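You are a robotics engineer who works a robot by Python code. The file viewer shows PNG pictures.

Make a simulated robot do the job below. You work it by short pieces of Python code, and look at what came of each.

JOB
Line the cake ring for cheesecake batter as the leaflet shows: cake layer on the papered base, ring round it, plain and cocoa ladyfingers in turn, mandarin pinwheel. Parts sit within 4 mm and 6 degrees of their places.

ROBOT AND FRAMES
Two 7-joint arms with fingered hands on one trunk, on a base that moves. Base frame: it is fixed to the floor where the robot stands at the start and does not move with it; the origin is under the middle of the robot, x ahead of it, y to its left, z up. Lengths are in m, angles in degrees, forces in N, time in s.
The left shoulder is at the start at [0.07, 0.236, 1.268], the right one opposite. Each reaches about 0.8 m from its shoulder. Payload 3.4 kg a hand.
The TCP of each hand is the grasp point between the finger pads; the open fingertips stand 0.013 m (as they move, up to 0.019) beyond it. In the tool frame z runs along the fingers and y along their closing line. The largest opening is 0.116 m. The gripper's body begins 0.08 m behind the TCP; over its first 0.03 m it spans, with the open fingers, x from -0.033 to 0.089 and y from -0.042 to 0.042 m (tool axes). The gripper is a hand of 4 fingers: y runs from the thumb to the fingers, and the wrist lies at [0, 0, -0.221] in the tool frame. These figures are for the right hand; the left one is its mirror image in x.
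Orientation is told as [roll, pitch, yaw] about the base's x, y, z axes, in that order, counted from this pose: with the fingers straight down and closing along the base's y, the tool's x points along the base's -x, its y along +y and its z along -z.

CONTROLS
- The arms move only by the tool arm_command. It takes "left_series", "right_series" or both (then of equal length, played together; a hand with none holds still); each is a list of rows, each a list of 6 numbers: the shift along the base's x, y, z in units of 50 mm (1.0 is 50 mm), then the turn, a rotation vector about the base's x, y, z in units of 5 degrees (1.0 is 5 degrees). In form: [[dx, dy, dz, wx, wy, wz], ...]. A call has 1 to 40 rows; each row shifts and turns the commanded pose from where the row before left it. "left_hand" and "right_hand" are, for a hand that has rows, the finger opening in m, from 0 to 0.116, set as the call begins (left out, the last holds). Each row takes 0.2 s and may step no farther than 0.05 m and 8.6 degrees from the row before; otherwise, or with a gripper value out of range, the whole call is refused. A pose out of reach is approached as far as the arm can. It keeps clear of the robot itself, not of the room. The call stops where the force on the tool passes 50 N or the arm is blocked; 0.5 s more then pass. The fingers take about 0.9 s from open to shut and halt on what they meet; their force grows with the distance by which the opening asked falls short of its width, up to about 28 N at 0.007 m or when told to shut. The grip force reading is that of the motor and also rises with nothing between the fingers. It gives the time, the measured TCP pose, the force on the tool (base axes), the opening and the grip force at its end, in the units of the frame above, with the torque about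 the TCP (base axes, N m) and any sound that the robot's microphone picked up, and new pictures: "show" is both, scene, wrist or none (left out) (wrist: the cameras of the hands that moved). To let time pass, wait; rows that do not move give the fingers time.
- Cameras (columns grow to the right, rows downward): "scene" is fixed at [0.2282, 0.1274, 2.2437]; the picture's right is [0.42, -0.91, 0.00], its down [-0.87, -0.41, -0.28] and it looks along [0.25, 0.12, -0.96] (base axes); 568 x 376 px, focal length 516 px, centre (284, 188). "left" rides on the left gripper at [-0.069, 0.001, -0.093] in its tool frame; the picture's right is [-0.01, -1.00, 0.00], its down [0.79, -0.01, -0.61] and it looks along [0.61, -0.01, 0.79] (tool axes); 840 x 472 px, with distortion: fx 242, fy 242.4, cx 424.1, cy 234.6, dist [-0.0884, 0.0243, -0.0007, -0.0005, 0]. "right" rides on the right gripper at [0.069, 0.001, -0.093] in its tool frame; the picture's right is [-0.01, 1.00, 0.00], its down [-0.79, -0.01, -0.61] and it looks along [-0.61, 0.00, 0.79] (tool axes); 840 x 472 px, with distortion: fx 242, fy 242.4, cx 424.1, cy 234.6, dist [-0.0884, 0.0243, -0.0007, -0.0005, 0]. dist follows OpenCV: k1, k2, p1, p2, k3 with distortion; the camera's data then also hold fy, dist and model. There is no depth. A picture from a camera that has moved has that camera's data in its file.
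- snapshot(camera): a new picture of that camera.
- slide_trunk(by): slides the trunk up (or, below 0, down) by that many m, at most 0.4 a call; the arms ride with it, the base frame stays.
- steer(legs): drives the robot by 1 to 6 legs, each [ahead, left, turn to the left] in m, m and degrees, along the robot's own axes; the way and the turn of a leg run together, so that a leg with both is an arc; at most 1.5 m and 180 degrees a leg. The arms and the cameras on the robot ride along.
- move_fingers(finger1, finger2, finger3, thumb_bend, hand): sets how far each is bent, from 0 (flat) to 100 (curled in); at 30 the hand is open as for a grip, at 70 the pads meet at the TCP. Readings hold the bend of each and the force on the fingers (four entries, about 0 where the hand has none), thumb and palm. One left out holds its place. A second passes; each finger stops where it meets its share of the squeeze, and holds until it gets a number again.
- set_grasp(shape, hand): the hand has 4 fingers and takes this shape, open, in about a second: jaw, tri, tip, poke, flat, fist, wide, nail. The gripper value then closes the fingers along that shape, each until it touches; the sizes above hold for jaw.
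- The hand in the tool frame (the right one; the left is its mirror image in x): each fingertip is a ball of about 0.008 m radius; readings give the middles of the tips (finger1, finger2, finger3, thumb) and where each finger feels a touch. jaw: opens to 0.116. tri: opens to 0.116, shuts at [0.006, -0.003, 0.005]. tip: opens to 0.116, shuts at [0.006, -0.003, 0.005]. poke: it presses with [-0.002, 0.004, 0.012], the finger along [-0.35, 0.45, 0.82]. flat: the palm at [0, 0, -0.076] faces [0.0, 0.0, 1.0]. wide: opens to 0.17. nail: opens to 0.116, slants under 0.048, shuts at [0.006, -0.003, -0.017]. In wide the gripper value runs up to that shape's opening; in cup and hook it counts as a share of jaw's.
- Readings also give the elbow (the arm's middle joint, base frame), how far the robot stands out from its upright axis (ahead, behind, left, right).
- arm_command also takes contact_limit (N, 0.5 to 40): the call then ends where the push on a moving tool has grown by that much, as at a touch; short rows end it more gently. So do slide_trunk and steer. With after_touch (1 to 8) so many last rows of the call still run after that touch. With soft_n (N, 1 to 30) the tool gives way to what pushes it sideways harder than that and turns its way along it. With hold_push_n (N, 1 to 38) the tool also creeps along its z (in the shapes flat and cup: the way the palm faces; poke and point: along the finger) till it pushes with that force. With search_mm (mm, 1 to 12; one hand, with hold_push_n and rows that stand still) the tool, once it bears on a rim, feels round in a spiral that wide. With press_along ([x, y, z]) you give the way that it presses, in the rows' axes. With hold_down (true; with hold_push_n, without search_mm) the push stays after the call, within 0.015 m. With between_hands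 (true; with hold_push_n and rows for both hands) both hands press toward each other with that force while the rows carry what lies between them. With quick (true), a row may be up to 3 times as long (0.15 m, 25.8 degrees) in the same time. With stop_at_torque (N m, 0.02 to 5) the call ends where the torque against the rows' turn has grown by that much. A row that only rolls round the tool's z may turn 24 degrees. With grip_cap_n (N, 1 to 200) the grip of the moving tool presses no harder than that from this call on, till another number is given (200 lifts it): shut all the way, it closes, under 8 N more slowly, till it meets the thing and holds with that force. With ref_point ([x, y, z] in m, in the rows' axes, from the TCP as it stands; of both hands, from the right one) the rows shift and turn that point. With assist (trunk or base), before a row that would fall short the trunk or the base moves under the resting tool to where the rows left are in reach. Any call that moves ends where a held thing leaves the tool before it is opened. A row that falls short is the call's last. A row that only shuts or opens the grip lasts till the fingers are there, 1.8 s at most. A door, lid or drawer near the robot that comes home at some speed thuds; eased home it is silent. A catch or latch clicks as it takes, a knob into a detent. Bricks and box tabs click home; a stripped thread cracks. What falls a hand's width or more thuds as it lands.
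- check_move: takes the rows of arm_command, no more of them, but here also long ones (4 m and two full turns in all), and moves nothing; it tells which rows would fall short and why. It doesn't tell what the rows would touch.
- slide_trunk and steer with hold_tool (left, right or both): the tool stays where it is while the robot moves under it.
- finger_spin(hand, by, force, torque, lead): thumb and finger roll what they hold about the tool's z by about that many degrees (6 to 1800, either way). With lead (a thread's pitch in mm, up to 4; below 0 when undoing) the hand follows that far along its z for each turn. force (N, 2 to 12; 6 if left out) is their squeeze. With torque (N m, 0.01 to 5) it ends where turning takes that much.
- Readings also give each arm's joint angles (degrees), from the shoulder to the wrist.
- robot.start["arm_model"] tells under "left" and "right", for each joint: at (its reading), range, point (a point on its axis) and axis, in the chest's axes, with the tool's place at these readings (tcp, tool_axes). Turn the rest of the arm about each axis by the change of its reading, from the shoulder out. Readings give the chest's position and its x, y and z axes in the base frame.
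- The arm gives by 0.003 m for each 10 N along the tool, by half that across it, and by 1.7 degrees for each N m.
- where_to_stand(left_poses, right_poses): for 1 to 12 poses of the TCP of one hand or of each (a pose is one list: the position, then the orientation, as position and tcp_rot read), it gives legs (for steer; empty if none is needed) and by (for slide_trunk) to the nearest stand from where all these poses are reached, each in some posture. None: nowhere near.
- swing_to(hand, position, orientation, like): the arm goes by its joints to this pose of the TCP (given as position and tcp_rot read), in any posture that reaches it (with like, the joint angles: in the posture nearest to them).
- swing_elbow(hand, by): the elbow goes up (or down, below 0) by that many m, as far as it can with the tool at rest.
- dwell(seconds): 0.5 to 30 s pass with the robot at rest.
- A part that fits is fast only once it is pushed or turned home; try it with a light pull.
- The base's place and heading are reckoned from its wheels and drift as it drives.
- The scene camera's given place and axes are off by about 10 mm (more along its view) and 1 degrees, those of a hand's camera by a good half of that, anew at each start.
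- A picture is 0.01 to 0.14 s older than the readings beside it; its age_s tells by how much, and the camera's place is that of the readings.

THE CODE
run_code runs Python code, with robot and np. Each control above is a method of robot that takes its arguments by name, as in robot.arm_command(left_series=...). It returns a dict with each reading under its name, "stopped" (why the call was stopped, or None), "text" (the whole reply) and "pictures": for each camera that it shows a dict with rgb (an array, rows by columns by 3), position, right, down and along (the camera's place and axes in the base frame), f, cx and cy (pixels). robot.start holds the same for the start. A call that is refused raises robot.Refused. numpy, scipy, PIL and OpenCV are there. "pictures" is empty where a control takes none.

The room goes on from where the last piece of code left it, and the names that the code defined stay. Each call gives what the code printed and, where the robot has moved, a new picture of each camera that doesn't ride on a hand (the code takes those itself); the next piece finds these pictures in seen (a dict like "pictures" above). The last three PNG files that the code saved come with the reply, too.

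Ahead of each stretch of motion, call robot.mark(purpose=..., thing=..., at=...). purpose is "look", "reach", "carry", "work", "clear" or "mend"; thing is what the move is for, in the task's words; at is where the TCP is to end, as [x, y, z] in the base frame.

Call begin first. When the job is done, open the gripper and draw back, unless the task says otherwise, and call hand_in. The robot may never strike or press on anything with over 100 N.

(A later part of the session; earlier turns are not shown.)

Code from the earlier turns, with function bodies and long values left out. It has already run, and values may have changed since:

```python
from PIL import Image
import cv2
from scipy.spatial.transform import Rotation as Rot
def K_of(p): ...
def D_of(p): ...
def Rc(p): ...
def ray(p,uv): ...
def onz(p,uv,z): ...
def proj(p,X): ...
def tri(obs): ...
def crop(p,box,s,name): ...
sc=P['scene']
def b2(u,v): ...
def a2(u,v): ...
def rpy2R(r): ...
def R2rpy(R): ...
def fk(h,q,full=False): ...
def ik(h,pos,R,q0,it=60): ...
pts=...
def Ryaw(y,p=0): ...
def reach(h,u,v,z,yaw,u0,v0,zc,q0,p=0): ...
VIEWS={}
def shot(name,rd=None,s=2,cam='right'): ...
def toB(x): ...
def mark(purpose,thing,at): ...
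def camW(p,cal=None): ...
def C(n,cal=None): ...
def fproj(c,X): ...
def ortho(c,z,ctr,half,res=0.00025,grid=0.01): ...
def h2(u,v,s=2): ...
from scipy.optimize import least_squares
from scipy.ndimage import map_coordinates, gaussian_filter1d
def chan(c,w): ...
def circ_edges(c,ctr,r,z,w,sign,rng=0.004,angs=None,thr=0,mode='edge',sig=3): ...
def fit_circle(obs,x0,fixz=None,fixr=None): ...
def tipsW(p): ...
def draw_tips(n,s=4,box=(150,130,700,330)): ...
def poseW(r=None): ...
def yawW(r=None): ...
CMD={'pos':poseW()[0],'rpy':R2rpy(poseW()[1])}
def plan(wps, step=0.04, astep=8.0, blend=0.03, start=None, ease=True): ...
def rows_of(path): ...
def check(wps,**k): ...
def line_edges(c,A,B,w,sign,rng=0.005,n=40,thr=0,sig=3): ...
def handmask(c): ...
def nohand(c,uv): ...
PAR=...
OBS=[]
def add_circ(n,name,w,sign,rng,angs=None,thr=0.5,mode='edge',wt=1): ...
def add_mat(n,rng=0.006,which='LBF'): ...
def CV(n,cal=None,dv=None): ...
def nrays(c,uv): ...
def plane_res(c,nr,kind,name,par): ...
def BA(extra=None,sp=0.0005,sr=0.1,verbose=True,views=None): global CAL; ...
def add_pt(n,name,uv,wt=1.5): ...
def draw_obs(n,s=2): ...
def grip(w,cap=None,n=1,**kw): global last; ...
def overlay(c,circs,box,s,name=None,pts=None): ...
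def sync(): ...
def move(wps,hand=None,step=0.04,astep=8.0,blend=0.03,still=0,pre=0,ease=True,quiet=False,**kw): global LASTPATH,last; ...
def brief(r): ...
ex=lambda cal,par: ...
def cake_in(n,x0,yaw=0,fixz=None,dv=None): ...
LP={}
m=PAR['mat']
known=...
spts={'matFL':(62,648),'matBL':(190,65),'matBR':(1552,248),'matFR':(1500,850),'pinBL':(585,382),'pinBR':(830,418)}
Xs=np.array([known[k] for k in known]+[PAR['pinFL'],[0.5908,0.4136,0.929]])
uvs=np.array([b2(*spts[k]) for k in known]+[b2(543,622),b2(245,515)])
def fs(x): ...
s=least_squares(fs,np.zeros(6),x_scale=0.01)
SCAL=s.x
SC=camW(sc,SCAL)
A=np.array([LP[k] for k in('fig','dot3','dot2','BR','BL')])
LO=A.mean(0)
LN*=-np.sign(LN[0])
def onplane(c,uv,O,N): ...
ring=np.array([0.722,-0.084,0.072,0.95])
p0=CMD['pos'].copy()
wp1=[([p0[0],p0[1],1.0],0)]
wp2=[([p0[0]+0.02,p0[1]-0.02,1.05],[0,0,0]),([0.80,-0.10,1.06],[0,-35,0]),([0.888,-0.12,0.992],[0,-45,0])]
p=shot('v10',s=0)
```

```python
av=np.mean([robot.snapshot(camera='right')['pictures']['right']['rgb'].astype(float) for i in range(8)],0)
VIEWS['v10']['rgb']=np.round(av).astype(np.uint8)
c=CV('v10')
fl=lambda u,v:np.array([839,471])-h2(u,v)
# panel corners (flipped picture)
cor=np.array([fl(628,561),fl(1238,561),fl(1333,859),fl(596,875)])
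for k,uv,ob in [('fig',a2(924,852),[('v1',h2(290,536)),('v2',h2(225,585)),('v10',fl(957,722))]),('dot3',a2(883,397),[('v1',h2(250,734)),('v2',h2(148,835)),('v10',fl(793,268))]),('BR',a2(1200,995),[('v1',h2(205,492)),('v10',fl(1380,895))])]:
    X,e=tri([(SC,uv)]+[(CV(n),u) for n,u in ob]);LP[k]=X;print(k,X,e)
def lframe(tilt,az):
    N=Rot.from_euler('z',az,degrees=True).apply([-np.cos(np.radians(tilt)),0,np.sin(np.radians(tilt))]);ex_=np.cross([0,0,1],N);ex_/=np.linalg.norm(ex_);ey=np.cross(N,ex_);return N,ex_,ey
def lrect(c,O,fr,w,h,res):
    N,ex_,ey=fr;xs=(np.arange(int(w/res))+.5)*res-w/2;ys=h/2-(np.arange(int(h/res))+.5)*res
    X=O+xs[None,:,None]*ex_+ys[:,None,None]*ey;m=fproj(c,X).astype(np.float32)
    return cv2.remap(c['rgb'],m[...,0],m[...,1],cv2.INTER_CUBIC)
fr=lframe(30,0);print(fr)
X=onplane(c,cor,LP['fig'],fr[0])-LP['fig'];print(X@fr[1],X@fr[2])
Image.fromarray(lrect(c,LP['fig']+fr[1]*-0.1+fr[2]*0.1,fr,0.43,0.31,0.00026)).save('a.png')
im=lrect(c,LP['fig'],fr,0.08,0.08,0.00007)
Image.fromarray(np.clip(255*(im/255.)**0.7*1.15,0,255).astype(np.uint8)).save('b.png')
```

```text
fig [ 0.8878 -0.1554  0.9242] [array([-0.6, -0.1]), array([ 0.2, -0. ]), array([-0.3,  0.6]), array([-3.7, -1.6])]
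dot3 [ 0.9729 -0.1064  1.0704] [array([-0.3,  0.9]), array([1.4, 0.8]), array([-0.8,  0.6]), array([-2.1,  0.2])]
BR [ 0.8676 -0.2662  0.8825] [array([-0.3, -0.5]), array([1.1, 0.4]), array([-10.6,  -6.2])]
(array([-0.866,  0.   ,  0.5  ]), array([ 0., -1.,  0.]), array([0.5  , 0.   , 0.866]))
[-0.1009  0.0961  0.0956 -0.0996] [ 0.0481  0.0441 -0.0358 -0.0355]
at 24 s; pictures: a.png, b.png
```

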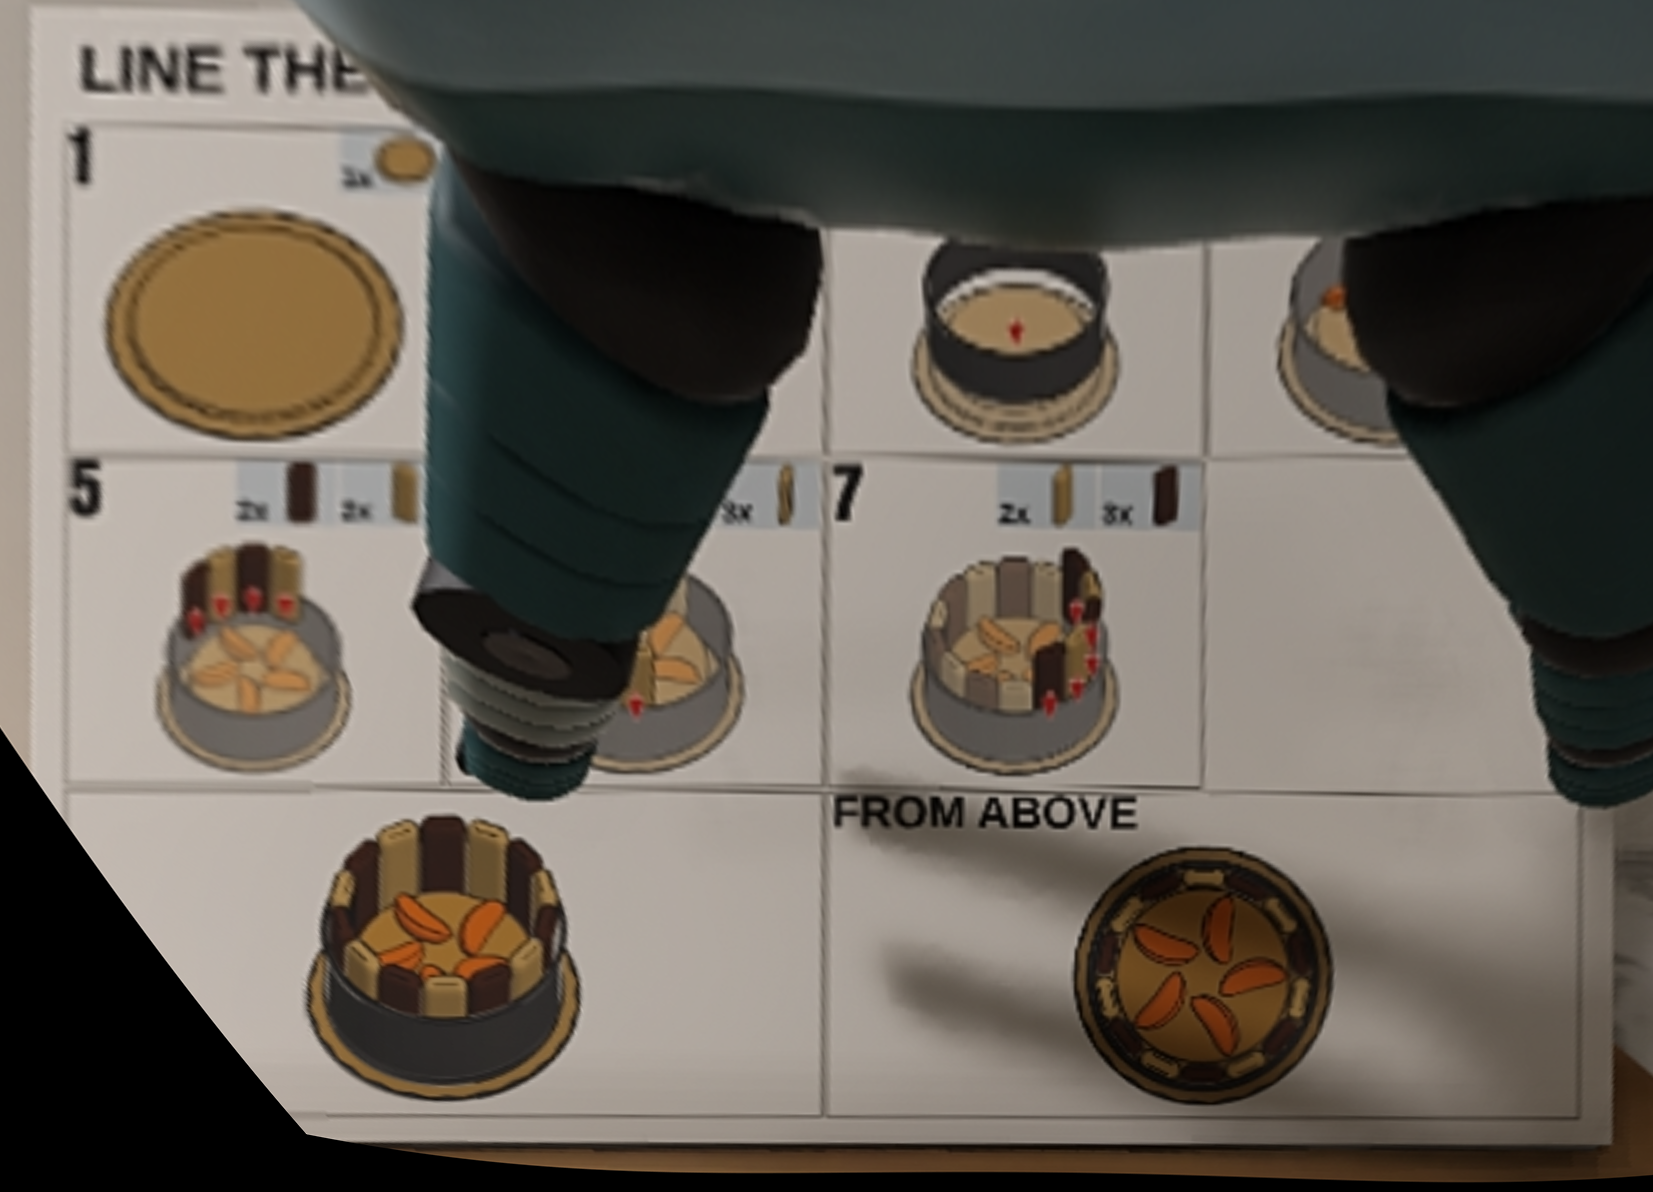

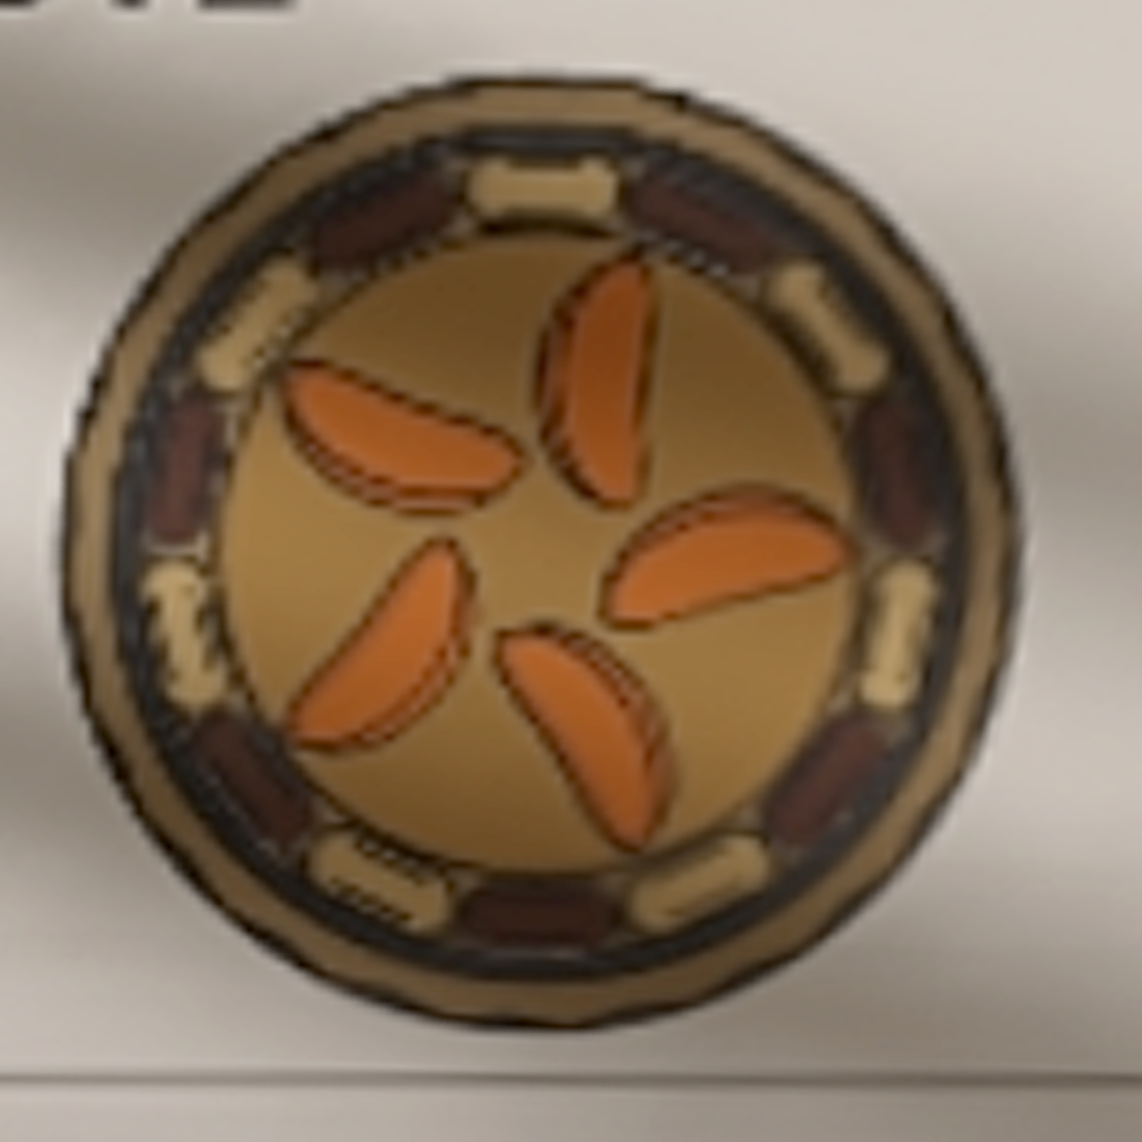

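```python
res=0.00007
LI=lrect(c,LP['fig'],fr,0.08,0.08,res).astype(float)
# outer outline -> ellipse
G=LI.sum(2);ang=np.radians(np.arange(0,360,1.0));rr=np.arange(440,520,0.5);c0=np.array([542,552.])
def radial(I,c0,ang,rr): return map_coordinates(I,[c0[1]-rr[None]*np.sin(ang)[:,None],c0[0]+rr[None]*np.cos(ang)[:,None]],order=1)
pr=radial(np.log(G),c0,ang,rr);ro=rr[np.argmin(gaussian_filter1d(pr,4,axis=1),1)]
ptsE=np.c_[c0[0]+ro*np.cos(ang),c0[1]-ro*np.sin(ang)].astype(np.float32)
el=cv2.fitEllipse(ptsE);print(el)
# frame lines for the picture's axes
big=lrect(c,LP['fig'],fr,0.24,0.11,0.0002).astype(float).sum(2)
def fitline(I,hor,pos,rng_,w=8):
    J=I if hor else I.T;xs=np.arange(*rng_,6);ys=[]
    for x in xs:
        q=gaussian_filter1d(J[pos-w:pos+w+1,x-2:x+3].mean(1),1.5,order=2,mode='nearest');i=np.argmax(q[1:-1])+1;ys.append(pos-w+i+0.5*(q[i-1]-q[i+1])/(q[i-1]-2*q[i]+q[i+1]))
    return np.degrees(np.arctan(np.polyfit(xs,ys,1)[0]))
print('bottom',fitline(big,True,453,(130,1050)),'top',fitline(big,True,33,(130,1000)),'left',fitline(big,False,99,(90,440)),'right',fitline(big,False,1080,(90,440)))
# scallops on leaflet
c0=np.array(el[0]);rr=np.arange(430,510,0.5);pr=radial(np.log(G),c0,ang,rr)
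w_=np.clip(np.minimum(pr[:,:20].max(1),pr[:,-1])[:,None]-pr,0,None);ro=(w_*rr).sum(1)/w_.sum(1)
Y=radial(LI[...,0]-LI[...,2],c0,ang,np.arange(450,480,0.5)).mean(1)/radial(LI[...,0]-LI[...,2],c0,ang,np.arange(440,450,0.5)).mean(1)
for nm,sig in [('outline',ro),('paper',Y)]:
    F=np.fft.rfft(sig-sig.mean());print(nm,[(k,round(abs(F[k])/180,2),round((-np.degrees(np.angle(F[k]))/k)%(360/k),1)) for k in range(14,30)])
# real base, angle as on the leaflet (x right = -v, y up = +u)
for n in ['v2','v9']:
    cc=CV(n);uv=circ_edges(cc,PAR['paper'][:2],0.0803,0.8916,[1,0,-1],-1,0.004,np.arange(0,360,1),thr=0.3);X=onz(cc,uv,0.8916)[:,:2]-PAR['paper'][:2]
    a=np.arctan2(X[:,0],-X[:,1]);r_=np.linalg.norm(X,axis=1);r_-=np.median(r_);r_=np.clip(r_,-.0015,.0015)
    print(n,[(k,round(abs(np.mean(r_*np.exp(1j*k*a)))*2000,2),round((np.degrees(np.angle(np.sum(r_*np.exp(1j*k*a))))/k)%(360/k),1)) for k in range(18,27)])
im,tp=ortho(CV('v9'),0.8916,PAR['paper'][:2],0.1,0.0002);Image.fromarray(im).save('a.png')
im=lrect(c,LP['fig']+fr[1]*-0.2,fr,0.09,0.09,0.00008);Image.fromarray(np.clip(255*(im/255.)**0.7*1.15,0,255).astype(np.uint8)).save('b.png')
```

```text
((538.4092407226562, 553.4962768554688), (940.5864868164062, 943.2723999023438), 33.39516067504883)
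bottom 0.13059709549216603 top -0.2730655472088388 left -0.12687864715118555 right -0.2603398048007335
outline [(14, np.float64(0.49), np.float64(14.5)), (15, np.float64(0.3), np.float64(18.7)), (16, np.float64(0.28), np.float64(5.8)), (17, np.float64(0.48), np.float64(10.1)), (18, np.float64(0.28), np.float64(11.1)), (19, np.float64(0.25), np.float64(10.7)), (20, np.float64(0.2), np.float64(3.5)), (21, np.float64(0.56), np.float64(10.3)), (22, np.float64(0.99), np.float64(9.8)), (23, np.float64(0.87), np.float64(9.8)), (24, np.float64(1.98), np.float64(11.2)), (25, np.float64(1.05), np.float64(11.8)), (26, np.float64(0.28), np.float64(10.6)), (27, np.float64(0.13), np.float64(9.7)), (28, np.float64(0.23), np.float64(8.0)), (29, np.float64(0.07), np.float64(8.5))]
paper [(14, np.float64(0.01), np.float64(1.1)), (15, np.float64(0.0), np.float64(7.3)), (16, np.float64(0.0), np.float64(13.9)), (17, np.float64(0.01), np.float64(18.1)), (18, np.float64(0.0), np.float64(3.4)), (19, np.float64(0.0), np.float64(6.3)), (20, np.float64(0.01), np.float64(10.7)), (21, np.float64(0.01), np.float64(1.0)), (22, np.float64(0.01), np.float64(1.3)), (23, np.float64(0.01), np.float64(9.5)), (24, np.float64(0.11), np.float64(3.7)), (25, np.float64(0.0), np.float64(13.8)), (26, np.float64(0.0), np.float64(5.4)), (27, np.float64(0.0), np.float64(11.3)), (28, np.float64(0.0), np.float64(10.3)), (29, np.float64(0.0), np.float64(10.8))]
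v2 [(18, np.float64(0.01), np.float64(2.1)), (19, np.float64(0.03), np.float64(7.6)), (20, np.float64(0.02), np.float64(12.0)), (21, np.float64(0.02), np.float64(9.9)), (22, np.float64(0.04), np.float64(8.2)), (23, np.float64(0.04), np.float64(6.9)), (24, np.float64(0.64), np.float64(3.7)), (25, np.float64(0.06), np.float64(12.5)), (26, np.float64(0.04), np.float64(3.4))]
v9 [(18, np.float64(0.04), np.float64(2.2)), (19, np.float64(0.03), np.float64(8.0)), (20, np.float64(0.01), np.float64(13.0)), (21, np.float64(0.02), np.float64(13.1)), (22, np.float64(0.02), np.float64(0.0)), (23, np.float64(0.12), np.float64(8.8)), (24, np.float64(0.66), np.float64(3.7)), (25, np.float64(0.04), np.float64(4.8)), (26, np.float64(0.01), np.float64(4.0))]
at 24 s; pictures: a.png, b.png
```

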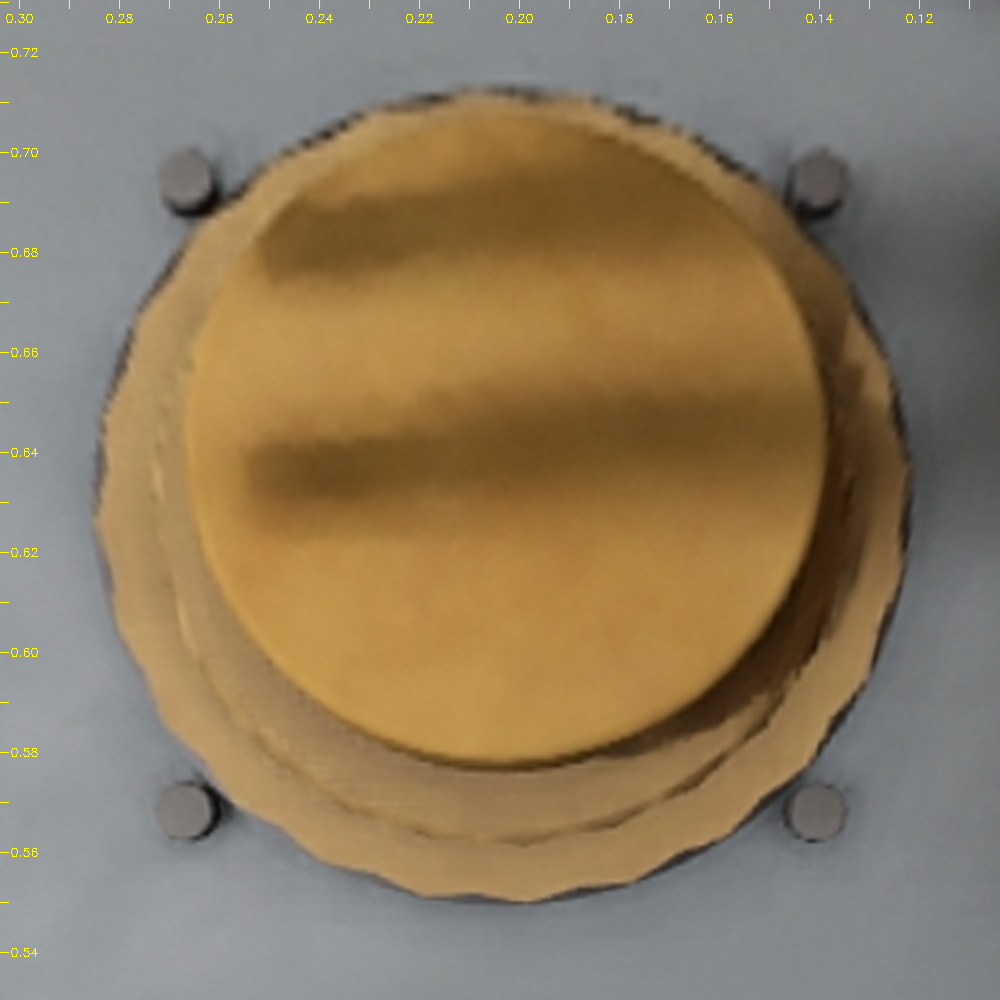

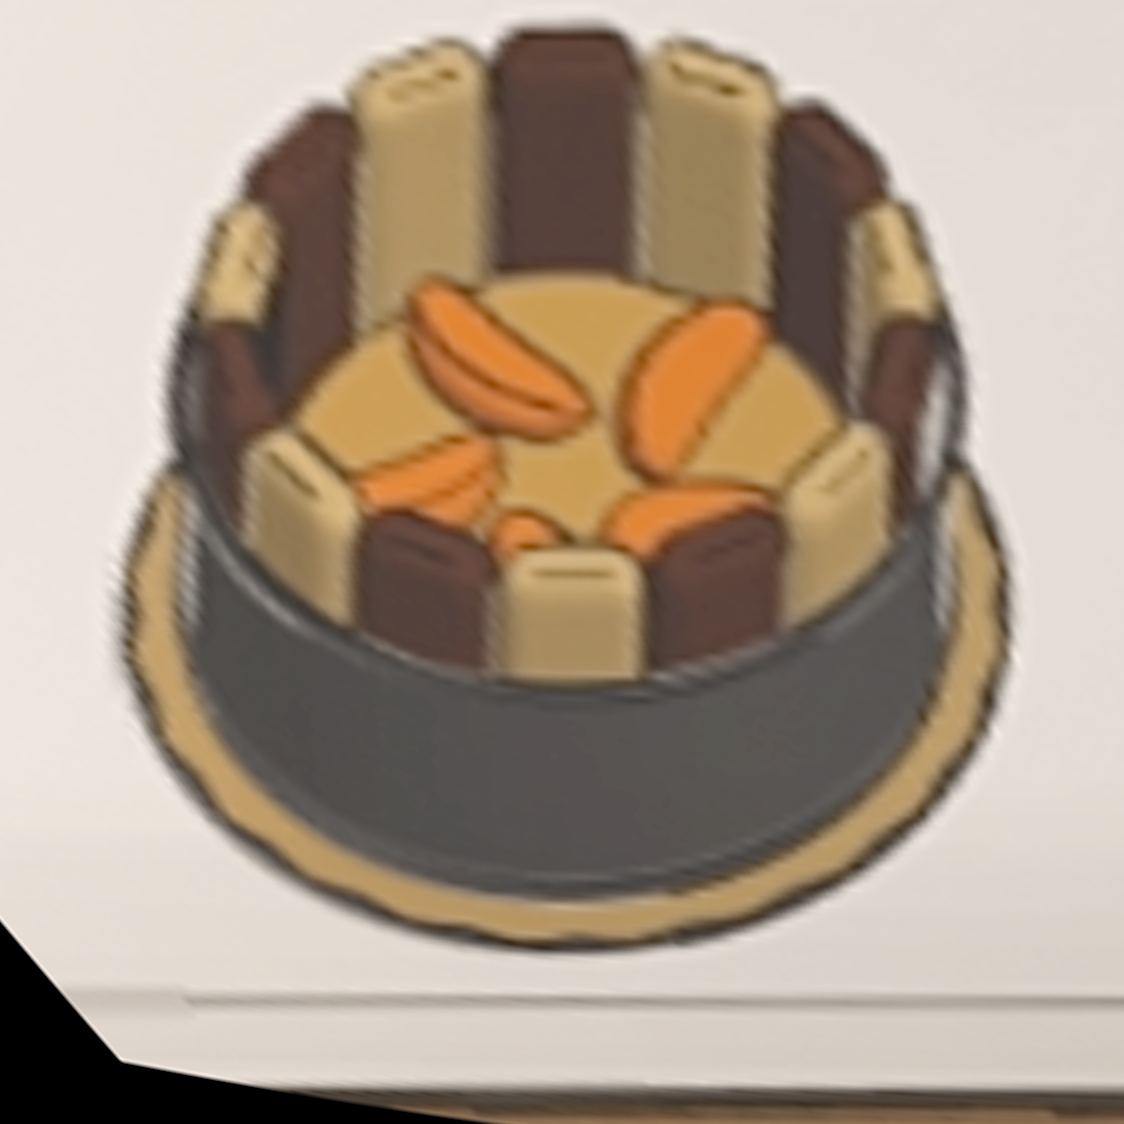

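```python
from scipy import ndimage as ndi
c0=np.array(el[0]);
# cake edge in the figure
rr=np.arange(290,345,0.5);pr=radial(np.log(G),c0,ang,rr);re=rr[np.argmin(gaussian_filter1d(pr,5,axis=1,order=1),1)];print('cake edge px',np.median(re))
mmpp=0.0815/470.9
ratio=(LI[...,0]-LI[...,1])/(LI[...,0]+LI[...,1])
yy,xx=np.mgrid[:LI.shape[0],:LI.shape[1]];rad=np.hypot(xx-c0[0],yy-c0[1])
print(ratio[560,540],ratio[560,730],ratio[350,600],ratio[300,480])
mk=(ndi.gaussian_filter(ratio,2)>0.275)&(rad<322);mk=ndi.binary_fill_holes(ndi.binary_closing(ndi.binary_opening(mk,iterations=4),iterations=5))
lab,nl=ndi.label(mk);SL=[]
def blobpose(x,y):
    m=np.array([x.mean(),y.mean()]);d=np.c_[x,y]-m;w,v=np.linalg.eigh(d.T@d/len(d));a=v[:,1];n_=np.array([-a[1],a[0]])
    s=d@a;t=d@n_
    if np.mean(t*(s*s-np.mean(s*s)))>0: a=-a;n_=-n_;s=-s;t=-t     # n_ points to the curved back, a is 90 deg clockwise of it
    return m,np.degrees(np.arctan2(a[1],a[0])),(s.min(),s.max()),(t.min(),t.max())
for i in range(1,nl+1):
    if (lab==i).sum()<5000: continue
    x=(xx[lab==i]-c0[0])*mmpp;y=-(yy[lab==i]-c0[1])*mmpp
    m,a,sr,tr=blobpose(x,y);ph=np.degrees(np.arctan2(m[1],m[0]));SL.append((m,a))
    print('centre',m*1000,'r',np.linalg.norm(m)*1000,'phi',round(ph,1),round(ph%72,1),'axis',round(a,1),'twist',round((a-ph+180)%360-180,1),np.array(sr)*1000,np.array(tr)*1000)
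print('mean',np.mean([s[0] for s in SL],0)*1000)
prof=radial(np.log(G),c0,ang,np.arange(345,380,1.)).mean(1);F=np.fft.fft(prof-prof.mean());print('plain at',(-np.degrees(np.angle(F[7]))/7)%(360/7),90%(360/7))
vis=np.clip(255*(LI/255.)**0.7*1.15,0,255).astype(np.uint8);vis[mk^ndi.binary_erosion(mk)]=[0,255,255];Image.fromarray(vis).save('a.png')
```

```text
cake edge px 319.75
0.19760479041916168 0.39759036144578314 0.4528301886792453 0.24731182795698925
centre [10.6789 30.0078] r 31.85132842716102 phi 70.4 70.4 axis 86.4 twist 16.0 [-22.5326  23.3951] [-9.5685 11.8205]
centre [-24.8411  19.2484] r 31.425762543832793 phi 142.2 70.2 axis 158.4 twist 16.2 [-22.7358  23.1913] [-9.4147 11.7415]
centre [31.7302 -0.4347] r 31.73320895508181 phi -0.8 71.2 axis 15.2 twist 16.0 [-23.2531  22.7729] [-9.2124 11.405 ]
centre [-25.615  -18.1812] r 31.411550357971095 phi -144.6 71.4 axis -129.1 twist 15.5 [-23.0218  22.5312] [-9.0929 11.3452]
centre [  9.3012 -30.243 ] r 31.640975840734825 phi -72.9 71.1 axis -57.4 twist 15.5 [-23.0111  22.5171] [-9.2419 11.633 ]
mean [0.2508 0.0795]
plain at 38.55524816460309 38.57142857142857
at 24 s; pictures: a.png
```

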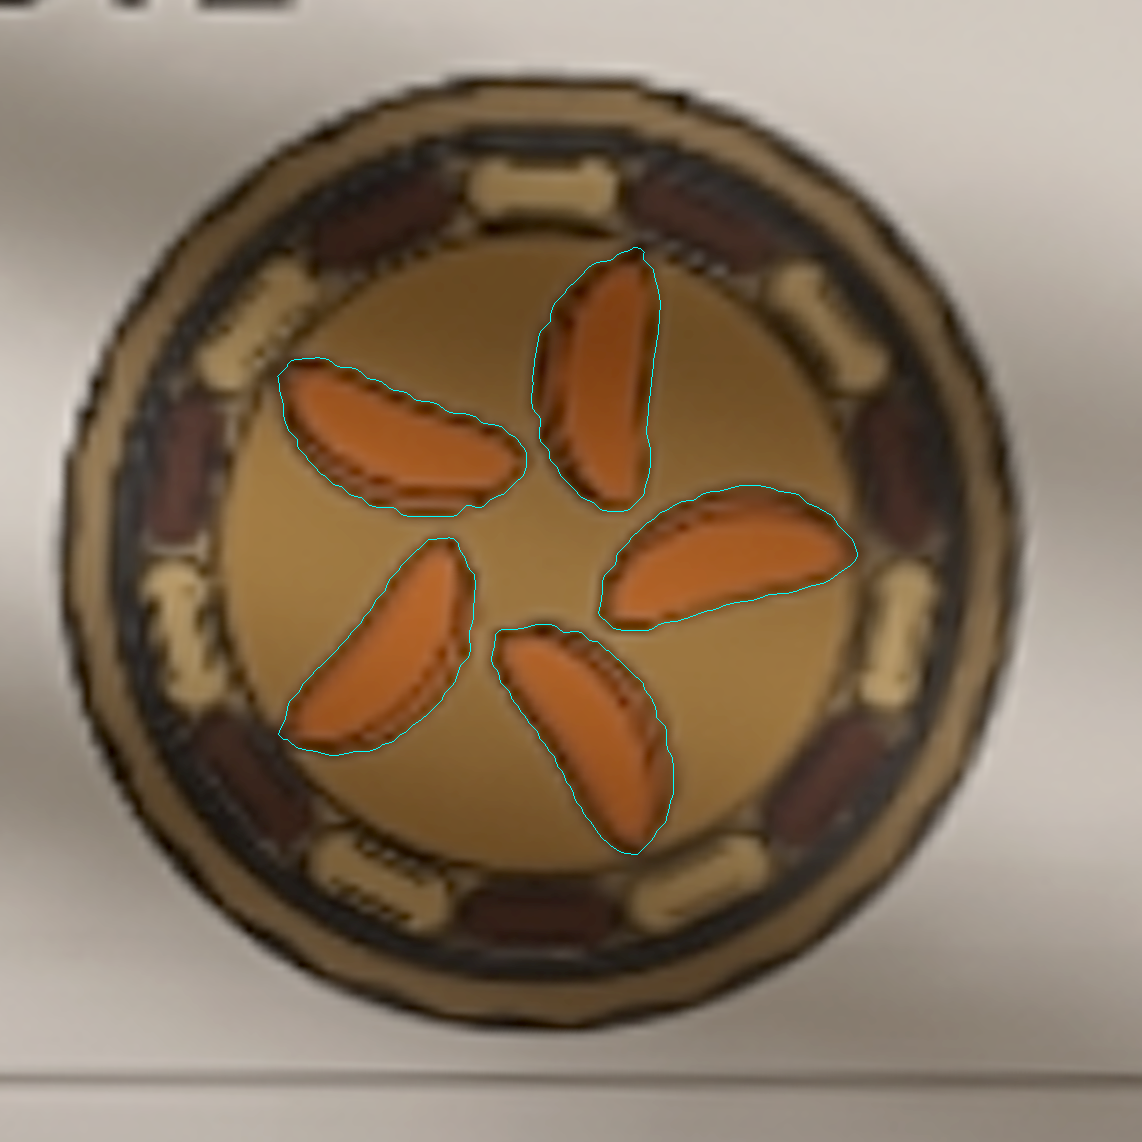

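```python
mark('reach','cake ring',[0.727,-0.084,0.937])
move([([0.727,-0.084,1.0],[0,0,0])])
p=shot('v11')
```

```text
rows 7 err mm [-0.3 -1.1 -1.1]
t 26.9 stop None | pos [ 0.7267 -0.0851  0.9989] rpy [-0.1  0.  -0.2] F [-0.2  0.1 -0.5] T [-0.03  0.04  0.03] gap 0.1686 gf 0.0 [0.2, 0.0, 0.1, 0.0, 0.0, 0.0] q [ 87.  72. -84.  76.  88. -93. -86.]
at 27 s; pictures: scene, v11.png
```

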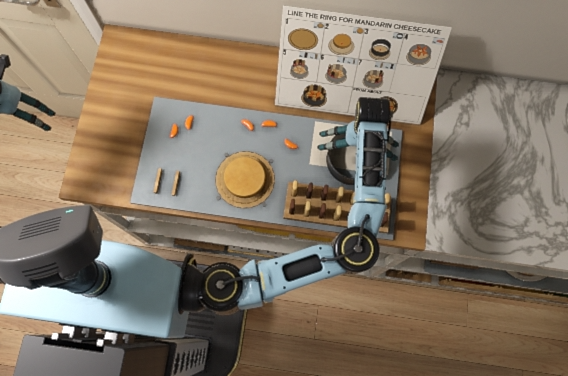

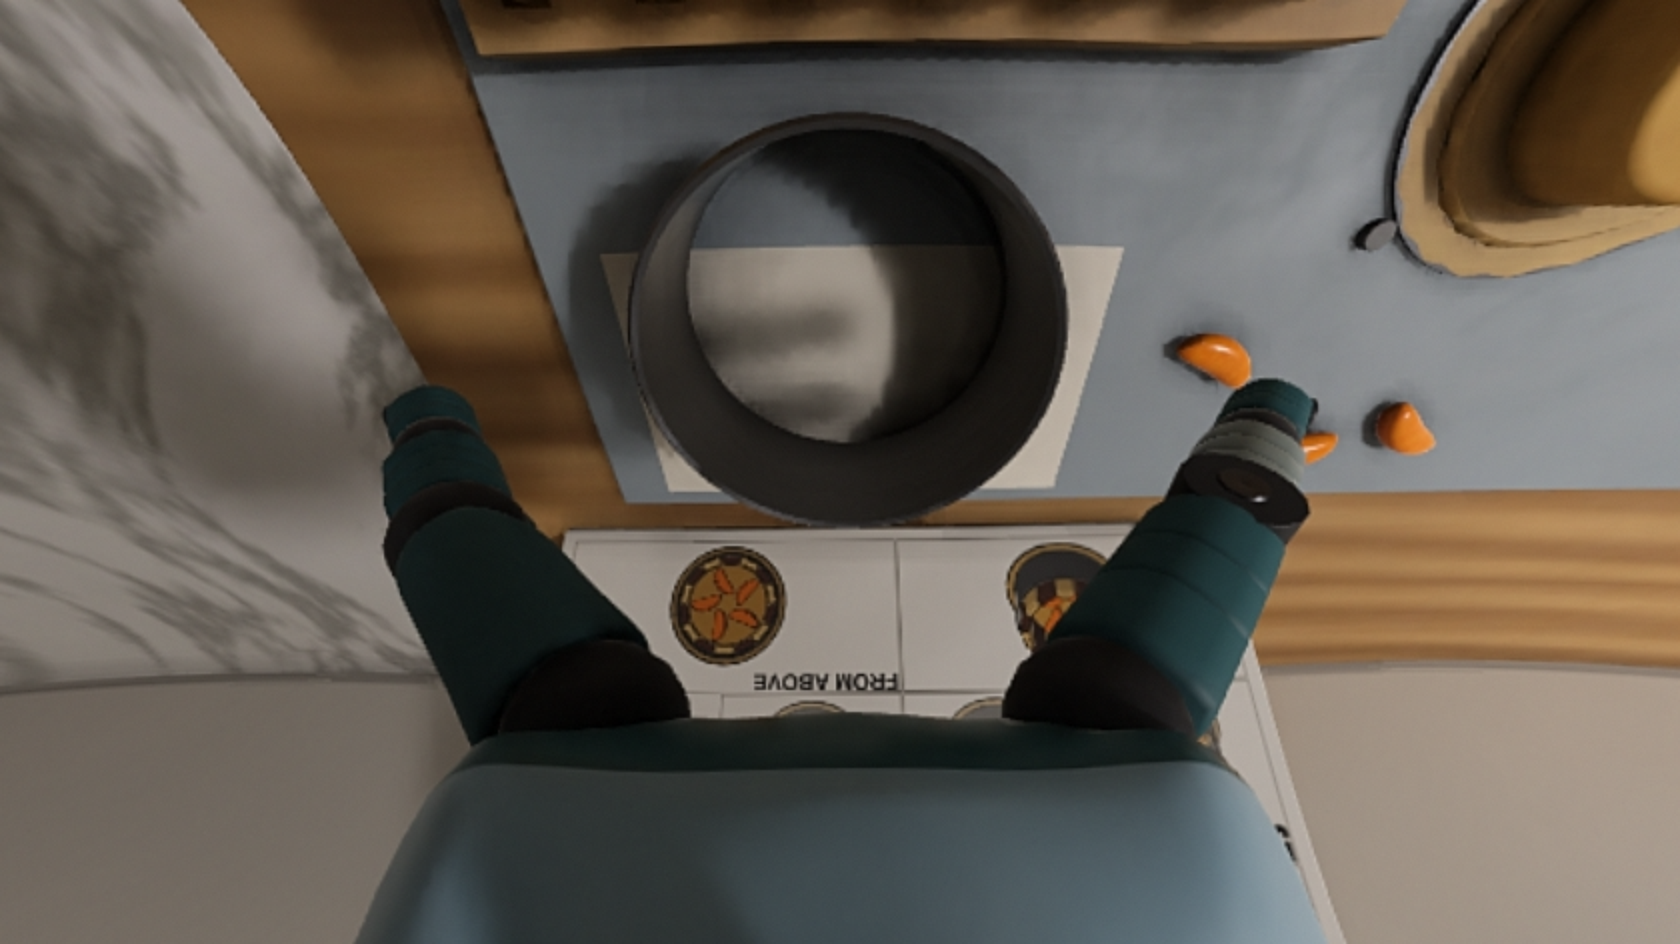

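```python
add_mat('v11',0.005,'BR');add_pt('v11','pinBR',h2(1379,235))
add_circ('v11','paper',[1,0,-1],-1,0.004,np.arange(-100,20,2),wt=0.5)
add_circ('v9','paper',[1,0,-1],-1,0.004,np.arange(60,300,3),wt=0.5);add_mat('v9',0.005,'LBF')
for k in ['pinFL','pinFR','pinBL','pinBR']: pass
PAR['cake2']=np.array([0.6303,0.204,0.0548,0.9225])
add_circ('v9','cake2',[1,0,-1],-1,0.003,np.r_[np.arange(-100,110,3)],thr=0.3)
PAR['ringT']=np.array([0.727,-0.084,0.073,0.949]);PAR['ringB']=np.array([0.727,-0.084,0.069,0.888])
def add_circ(n,name,w,sign,rng,angs=None,thr=0.5,mode='edge',wt=1,nh=True):
    c=CV(n);x=PAR[name];uv=circ_edges(c,x[:2],x[2],x[3],w,sign,rng,angs,thr,mode)
    if nh: uv=nohand(c,uv)
    OBS[:]=[o for o in OBS if not(o[0]==n and o[2]==name)]
    if len(uv): OBS.append((n,'circ',name,uv,wt))
    return len(uv)
add_circ('v11','ringT',[1,1,1],1,0.005,np.arange(0,360,4),thr=1.0,nh=False)
add_circ('v11','ringB',[1,1,1],-1,0.005,np.arange(-130,20,3),thr=1.0,nh=False)
for n in ['v1','v2']: add_circ(n,'ringT',[1,1,1],1,0.005,np.arange(-30,35,3),thr=1.0,nh=False)
add_circ('v9','ringT',[1,1,1],1,0.005,np.arange(-10,35,3),thr=1.0,nh=False)
ex0=ex
ex=lambda cal,par:ex0(cal,par)+list((par['ringT'][:2]-par['ringB'][:2])/0.0002)+[(par['ringB'][3]-par['mat'][4]-0.0005)/0.0005,(par['cake2'][2]-par['cake'][2])/0.0002]
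BA(ex)
overlay(CV('v11'),[PAR['ringT'],PAR['ringB']],(280,30,570,290),5,'a.png',np.concatenate([o[3] for o in OBS if o[0]=='v11']));
```

```text
CAL deg [-0.07  0.26  0.18] mm [ 0.5  2.5 -8.1] sd [0.06 0.07 0.08] [0.6 0.8 0.9]
v1 [-0.02 -0.02 -0.01] [ 0.2  0.2 -0. ]
v11 [0.06 0.01 0.04] [-0.2  0.2  0.3]
v2 [0.03 0.04 0.05] [-0.4  0.1  0.4]
v3 [-0.   -0.02  0.03] [-0.1  0.3  1. ]
v4 [ 0.    0.05 -0.03] [ 0.1 -0.3 -0.5]
v6 [-0.11 -0.04  0.02] [-0.1 -1.1 -0.1]
v7 [ 0.05 -0.05 -0.07] [ 0.3 -0.3 -0.5]
v8 [ 0.01 -0.   -0.  ] [ 0.5  0.9 -0.2]
v9 [ 0.02  0.04 -0.02] [-0.2  0.2 -0.4]
cake [0.5906 0.4131 0.0549 0.9288] sd mm [0.5 0.5 0.1 1. ]
paper [0.6309 0.2033 0.0806 0.8911] sd mm [0.5 0.5 0.1 1.1]
mat [0.001  0.5029 0.8399 0.5212 0.8875] sd mm [1.6 0.5 0.6 0.6 1.1]
pinFR [0.5675 0.1399 0.8912] sd mm [0.6 0.6 1.1]
pinFL [0.5673 0.267  0.8913] sd mm [0.5 0.6 1.1]
pinBL [0.693  0.2667 0.8912] sd mm [0.6 0.6 1.1]
pinBR [0.6936 0.1404 0.8913] sd mm [0.6 0.6 1.1]
disc [0.6308 0.2036 0.0672 0.8974] sd mm [0.6 0.5 0.2 1.2]
cake2 [0.6331 0.2034 0.0549 0.9212] sd mm [0.7 0.5 0.2 1.3]
ringT [ 0.7284 -0.0837  0.0735  0.949 ] sd mm [0.8 0.5 0.2 1.1]
ringB [ 0.7284 -0.0838  0.0699  0.888 ] sd mm [0.8 0.5 0.3 1.2]
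[('v1', 'pinFR', 1, 0.23), ('v2', 'pinFR', 1, 0.2), ('v1', 'pinFL', 1, 0.15), ('v2', 'pinFL', 1, 0.04), ('v3', 'pinFL', 1, 0.57), ('v1', 'pinBL', 1, 0.07), ('v2', 'pinBL', 1, 0.39), ('v3', 'pinBL', 1, 0.37), ('v1', 'pinBR', 1, 0.25), ('v2', 'pinBR', 1, 0.37), ('v1', 'cake', 78, 0.1), ('v1', 'paper', 83, 0.32), ('v1', 'matL', 40, 0.2), ('v1', 'matB', 25, 0.16), ('v2', 'cake', 61, 0.07), ('v2', 'paper', 90, 0.38), ('v2', 'matL', 39, 0.17), ('v2', 'matB', 31, 0.1), ('v3', 'cake', 70, 0.08), ('v3', 'paper', 81, 0.21), ('v3', 'matL', 36, 0.15), ('v3', 'matB', 10, 0.17), ('v3', 'matF', 15, 0.14), ('v4', 'cake', 43, 0.14), ('v4', 'matL', 34, 0.08), ('v4', 'matB', 10, 0.09), ('v4', 'matF', 7, 0.18), ('v6', 'pinFR', 1, 0.11), ('v6', 'pinFL', 1, 0.09), ('v6', 'paper', 74, 1.02), ('v6', 'matL', 25, 0.14), ('v6', 'matB', 21, 0.08), ('v7', 'pinFR', 1, 0.36), ('v7', 'pinFL', 1, 0.1), ('v7', 'paper', 71, 1.24), ('v7', 'matL', 19, 0.18), ('v6', 'disc', 42, 0.27), ('v7', 'disc', 41, 0.39), ('v8', 'paper', 69, 1.26), ('v8', 'matL', 19, 0.13), ('v8', 'disc', 39, 0.29), ('v11', 'matB', 21, 0.18), ('v11', 'matR', 25, 0.11), ('v11', 'pinBR', 1, 0.14), ('v11', 'paper', 54, 0.73), ('v9', 'paper', 80, 0.62), ('v9', 'matL', 23, 0.09), ('v9', 'matB', 26, 0.29), ('v9', 'cake2', 60, 0.59), ('v11', 'ringT', 90, 0.26), ('v11', 'ringB', 50, 0.19), ('v1', 'ringT', 22, 0.22), ('v2', 'ringT', 22, 0.43), ('v9', 'ringT', 15, 0.58)]
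at 27 s; pictures: a.png
```

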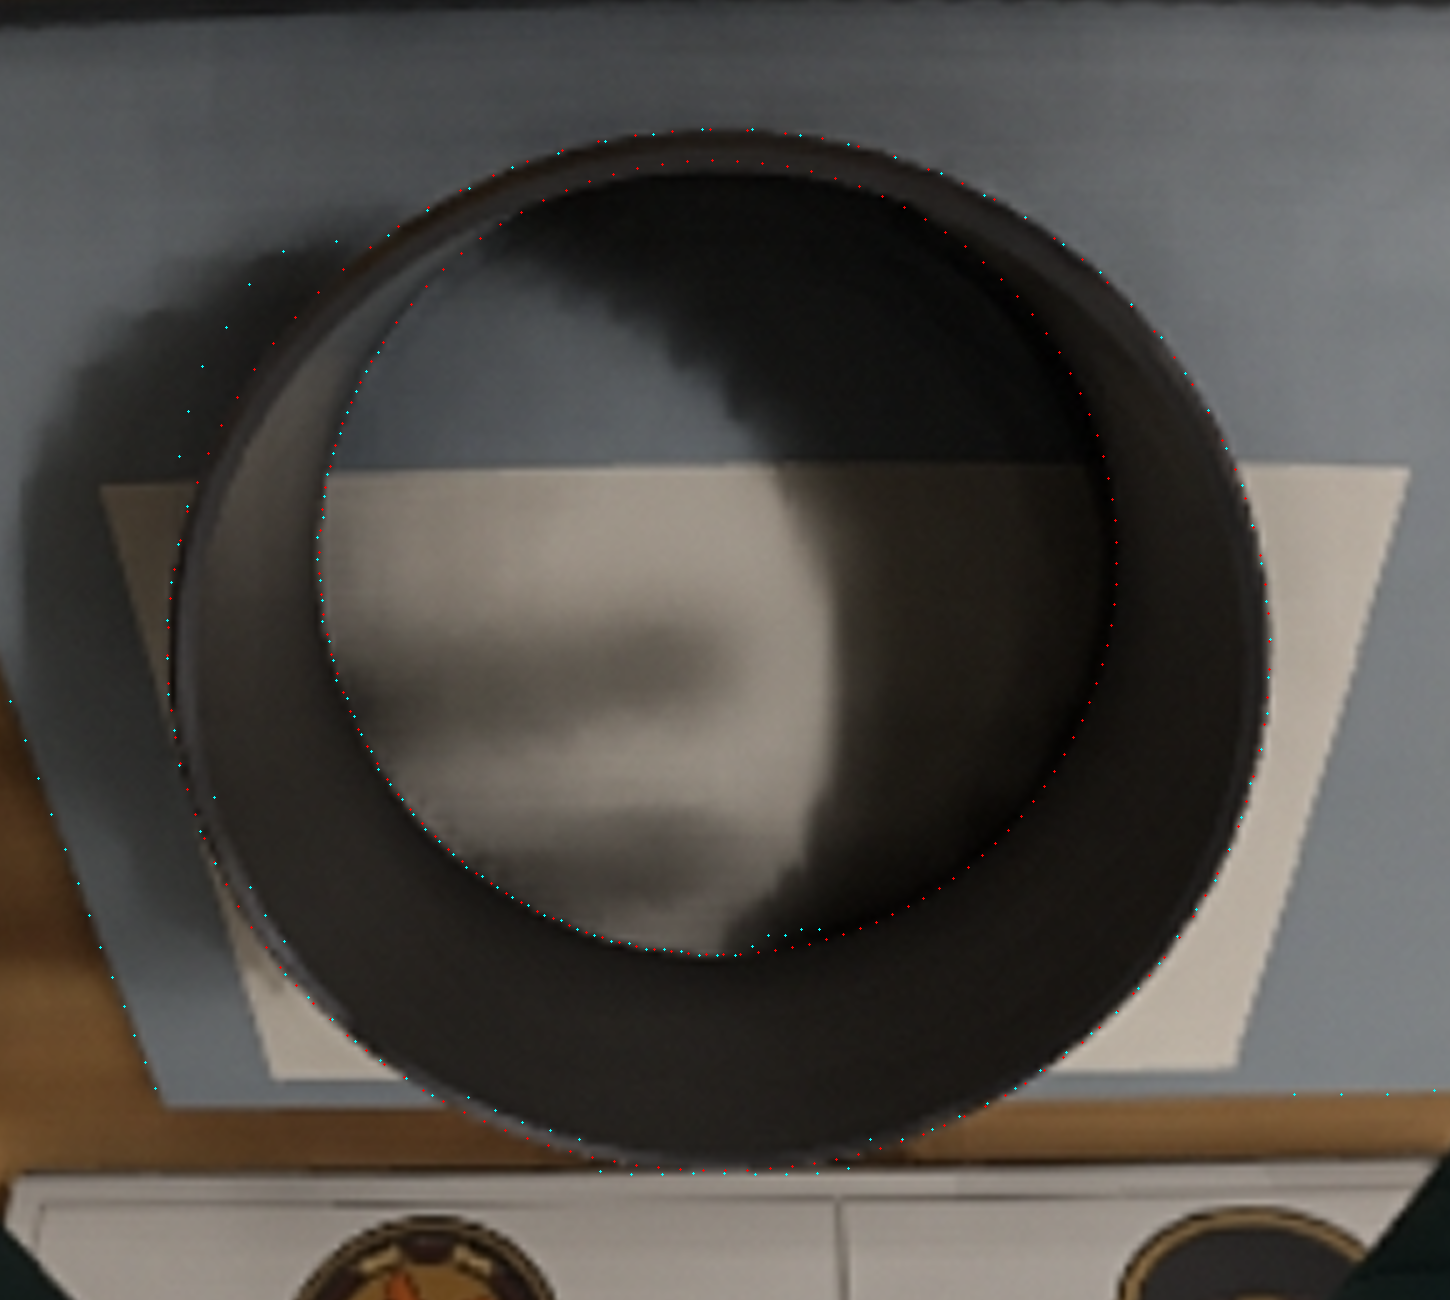

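```python
OBS[:]=[o for o in OBS if o[2]!='cake2']
rt=PAR['ringT']
move([([rt[0]+0.0003,rt[1]+0.0008,0.9375],0)],step=0.025)
grip(0.12,cap=10)
p=shot('v12')
```

```text
rows 4 err mm [-1.  -0.5 -1.2]
t 28.1 stop None | pos [ 0.7277 -0.0834  0.9363] rpy [-0.1  0.  -0.2] F [-0.5 -0.3 -0.4] T [-0.03  0.02 -0.02] gap 0.1686 gf 0.0 [0.1, 0.1, 0.1, 0.0, 0.1, 0.0] q [ 80.  71. -85.  75.  88. -84. -86.]
t 29.1 stop None | pos [ 0.7281 -0.0818  0.9377] rpy [-0.1 -0.1 -0.2] F [-0.   0.6  2.2] T [ 0.03 -0.01  0.04] gap 0.1504 gf 5.1 [2.9, 2.9, 2.8, 0.0, 1.9, 0.0] q [ 80.  71. -85.  75.  88. -84. -86.]
    right_touch: [[0.0167, 0.0715, -0.0144], [-0.0166, 0.0715, -0.0146], [-0.0164, -0.0713, -0.0146], [0.017, -0.0711, -0.0154]]
tips [[0.0185, 0.082, -0.0051], [-0.0189, 0.0825, -0.0061], [-0.019, -0.0827, -0.0051], [0.0181, -0.0825, -0.0066]]
at 29 s; pictures: scene, v12.png
```

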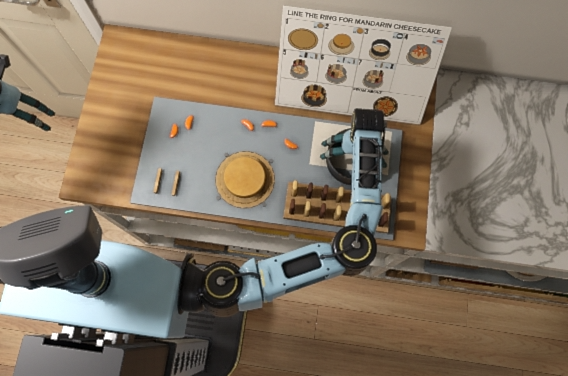

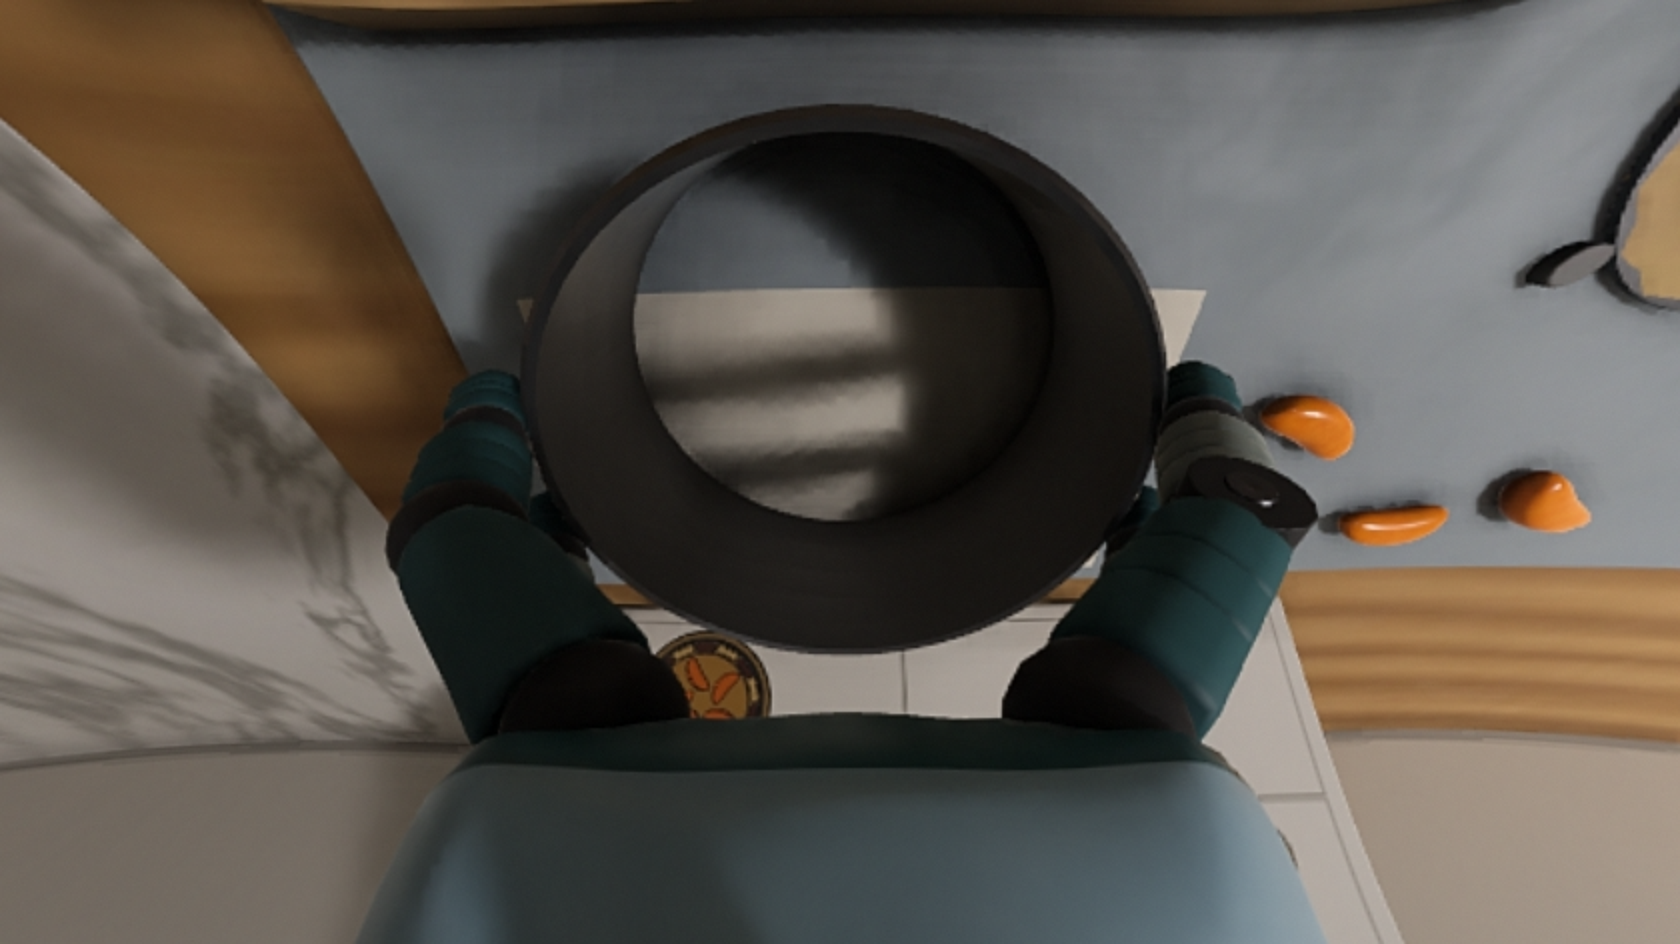

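```python
b=PAR['disc']
mark('carry','cake ring',[b[0],b[1],0.942])
move([(CMD['pos']+[0,0,0.012],0)],step=0.006,still=2)
p=shot('v13')
d=np.abs(VIEWS['v13']['rgb'].astype(int)-VIEWS['v12']['rgb'].astype(int)).sum(2)
Image.fromarray(np.dstack([VIEWS['v13']['rgb'][...,1],VIEWS['v12']['rgb'][...,1],VIEWS['v12']['rgb'][...,1]]).clip(0,127)*2).resize((1680,944)).save('v13.png')
```

```text
rows 5 err mm [-0.2  0.   0.4]
t 30.7 stop None | pos [ 0.7285 -0.0829  0.9499] rpy [-0.1  0.  -0.2] F [-0.2  0.4  1.4] T [-0.03 -0.02  0.01] gap 0.141 gf 10.0 [7.4, 7.7, 7.6, 0.0, 7.5, 0.0] q [ 81.  71. -84.  75.  88. -86. -86.]
    right_touch: [[0.0173, 0.0694, -0.0032], [-0.0181, 0.0705, -0.0031], [-0.0169, -0.0716, -0.0025], [0.0175, -0.0722, -0.0031]]
at 31 s; pictures: scene, v13.png
```

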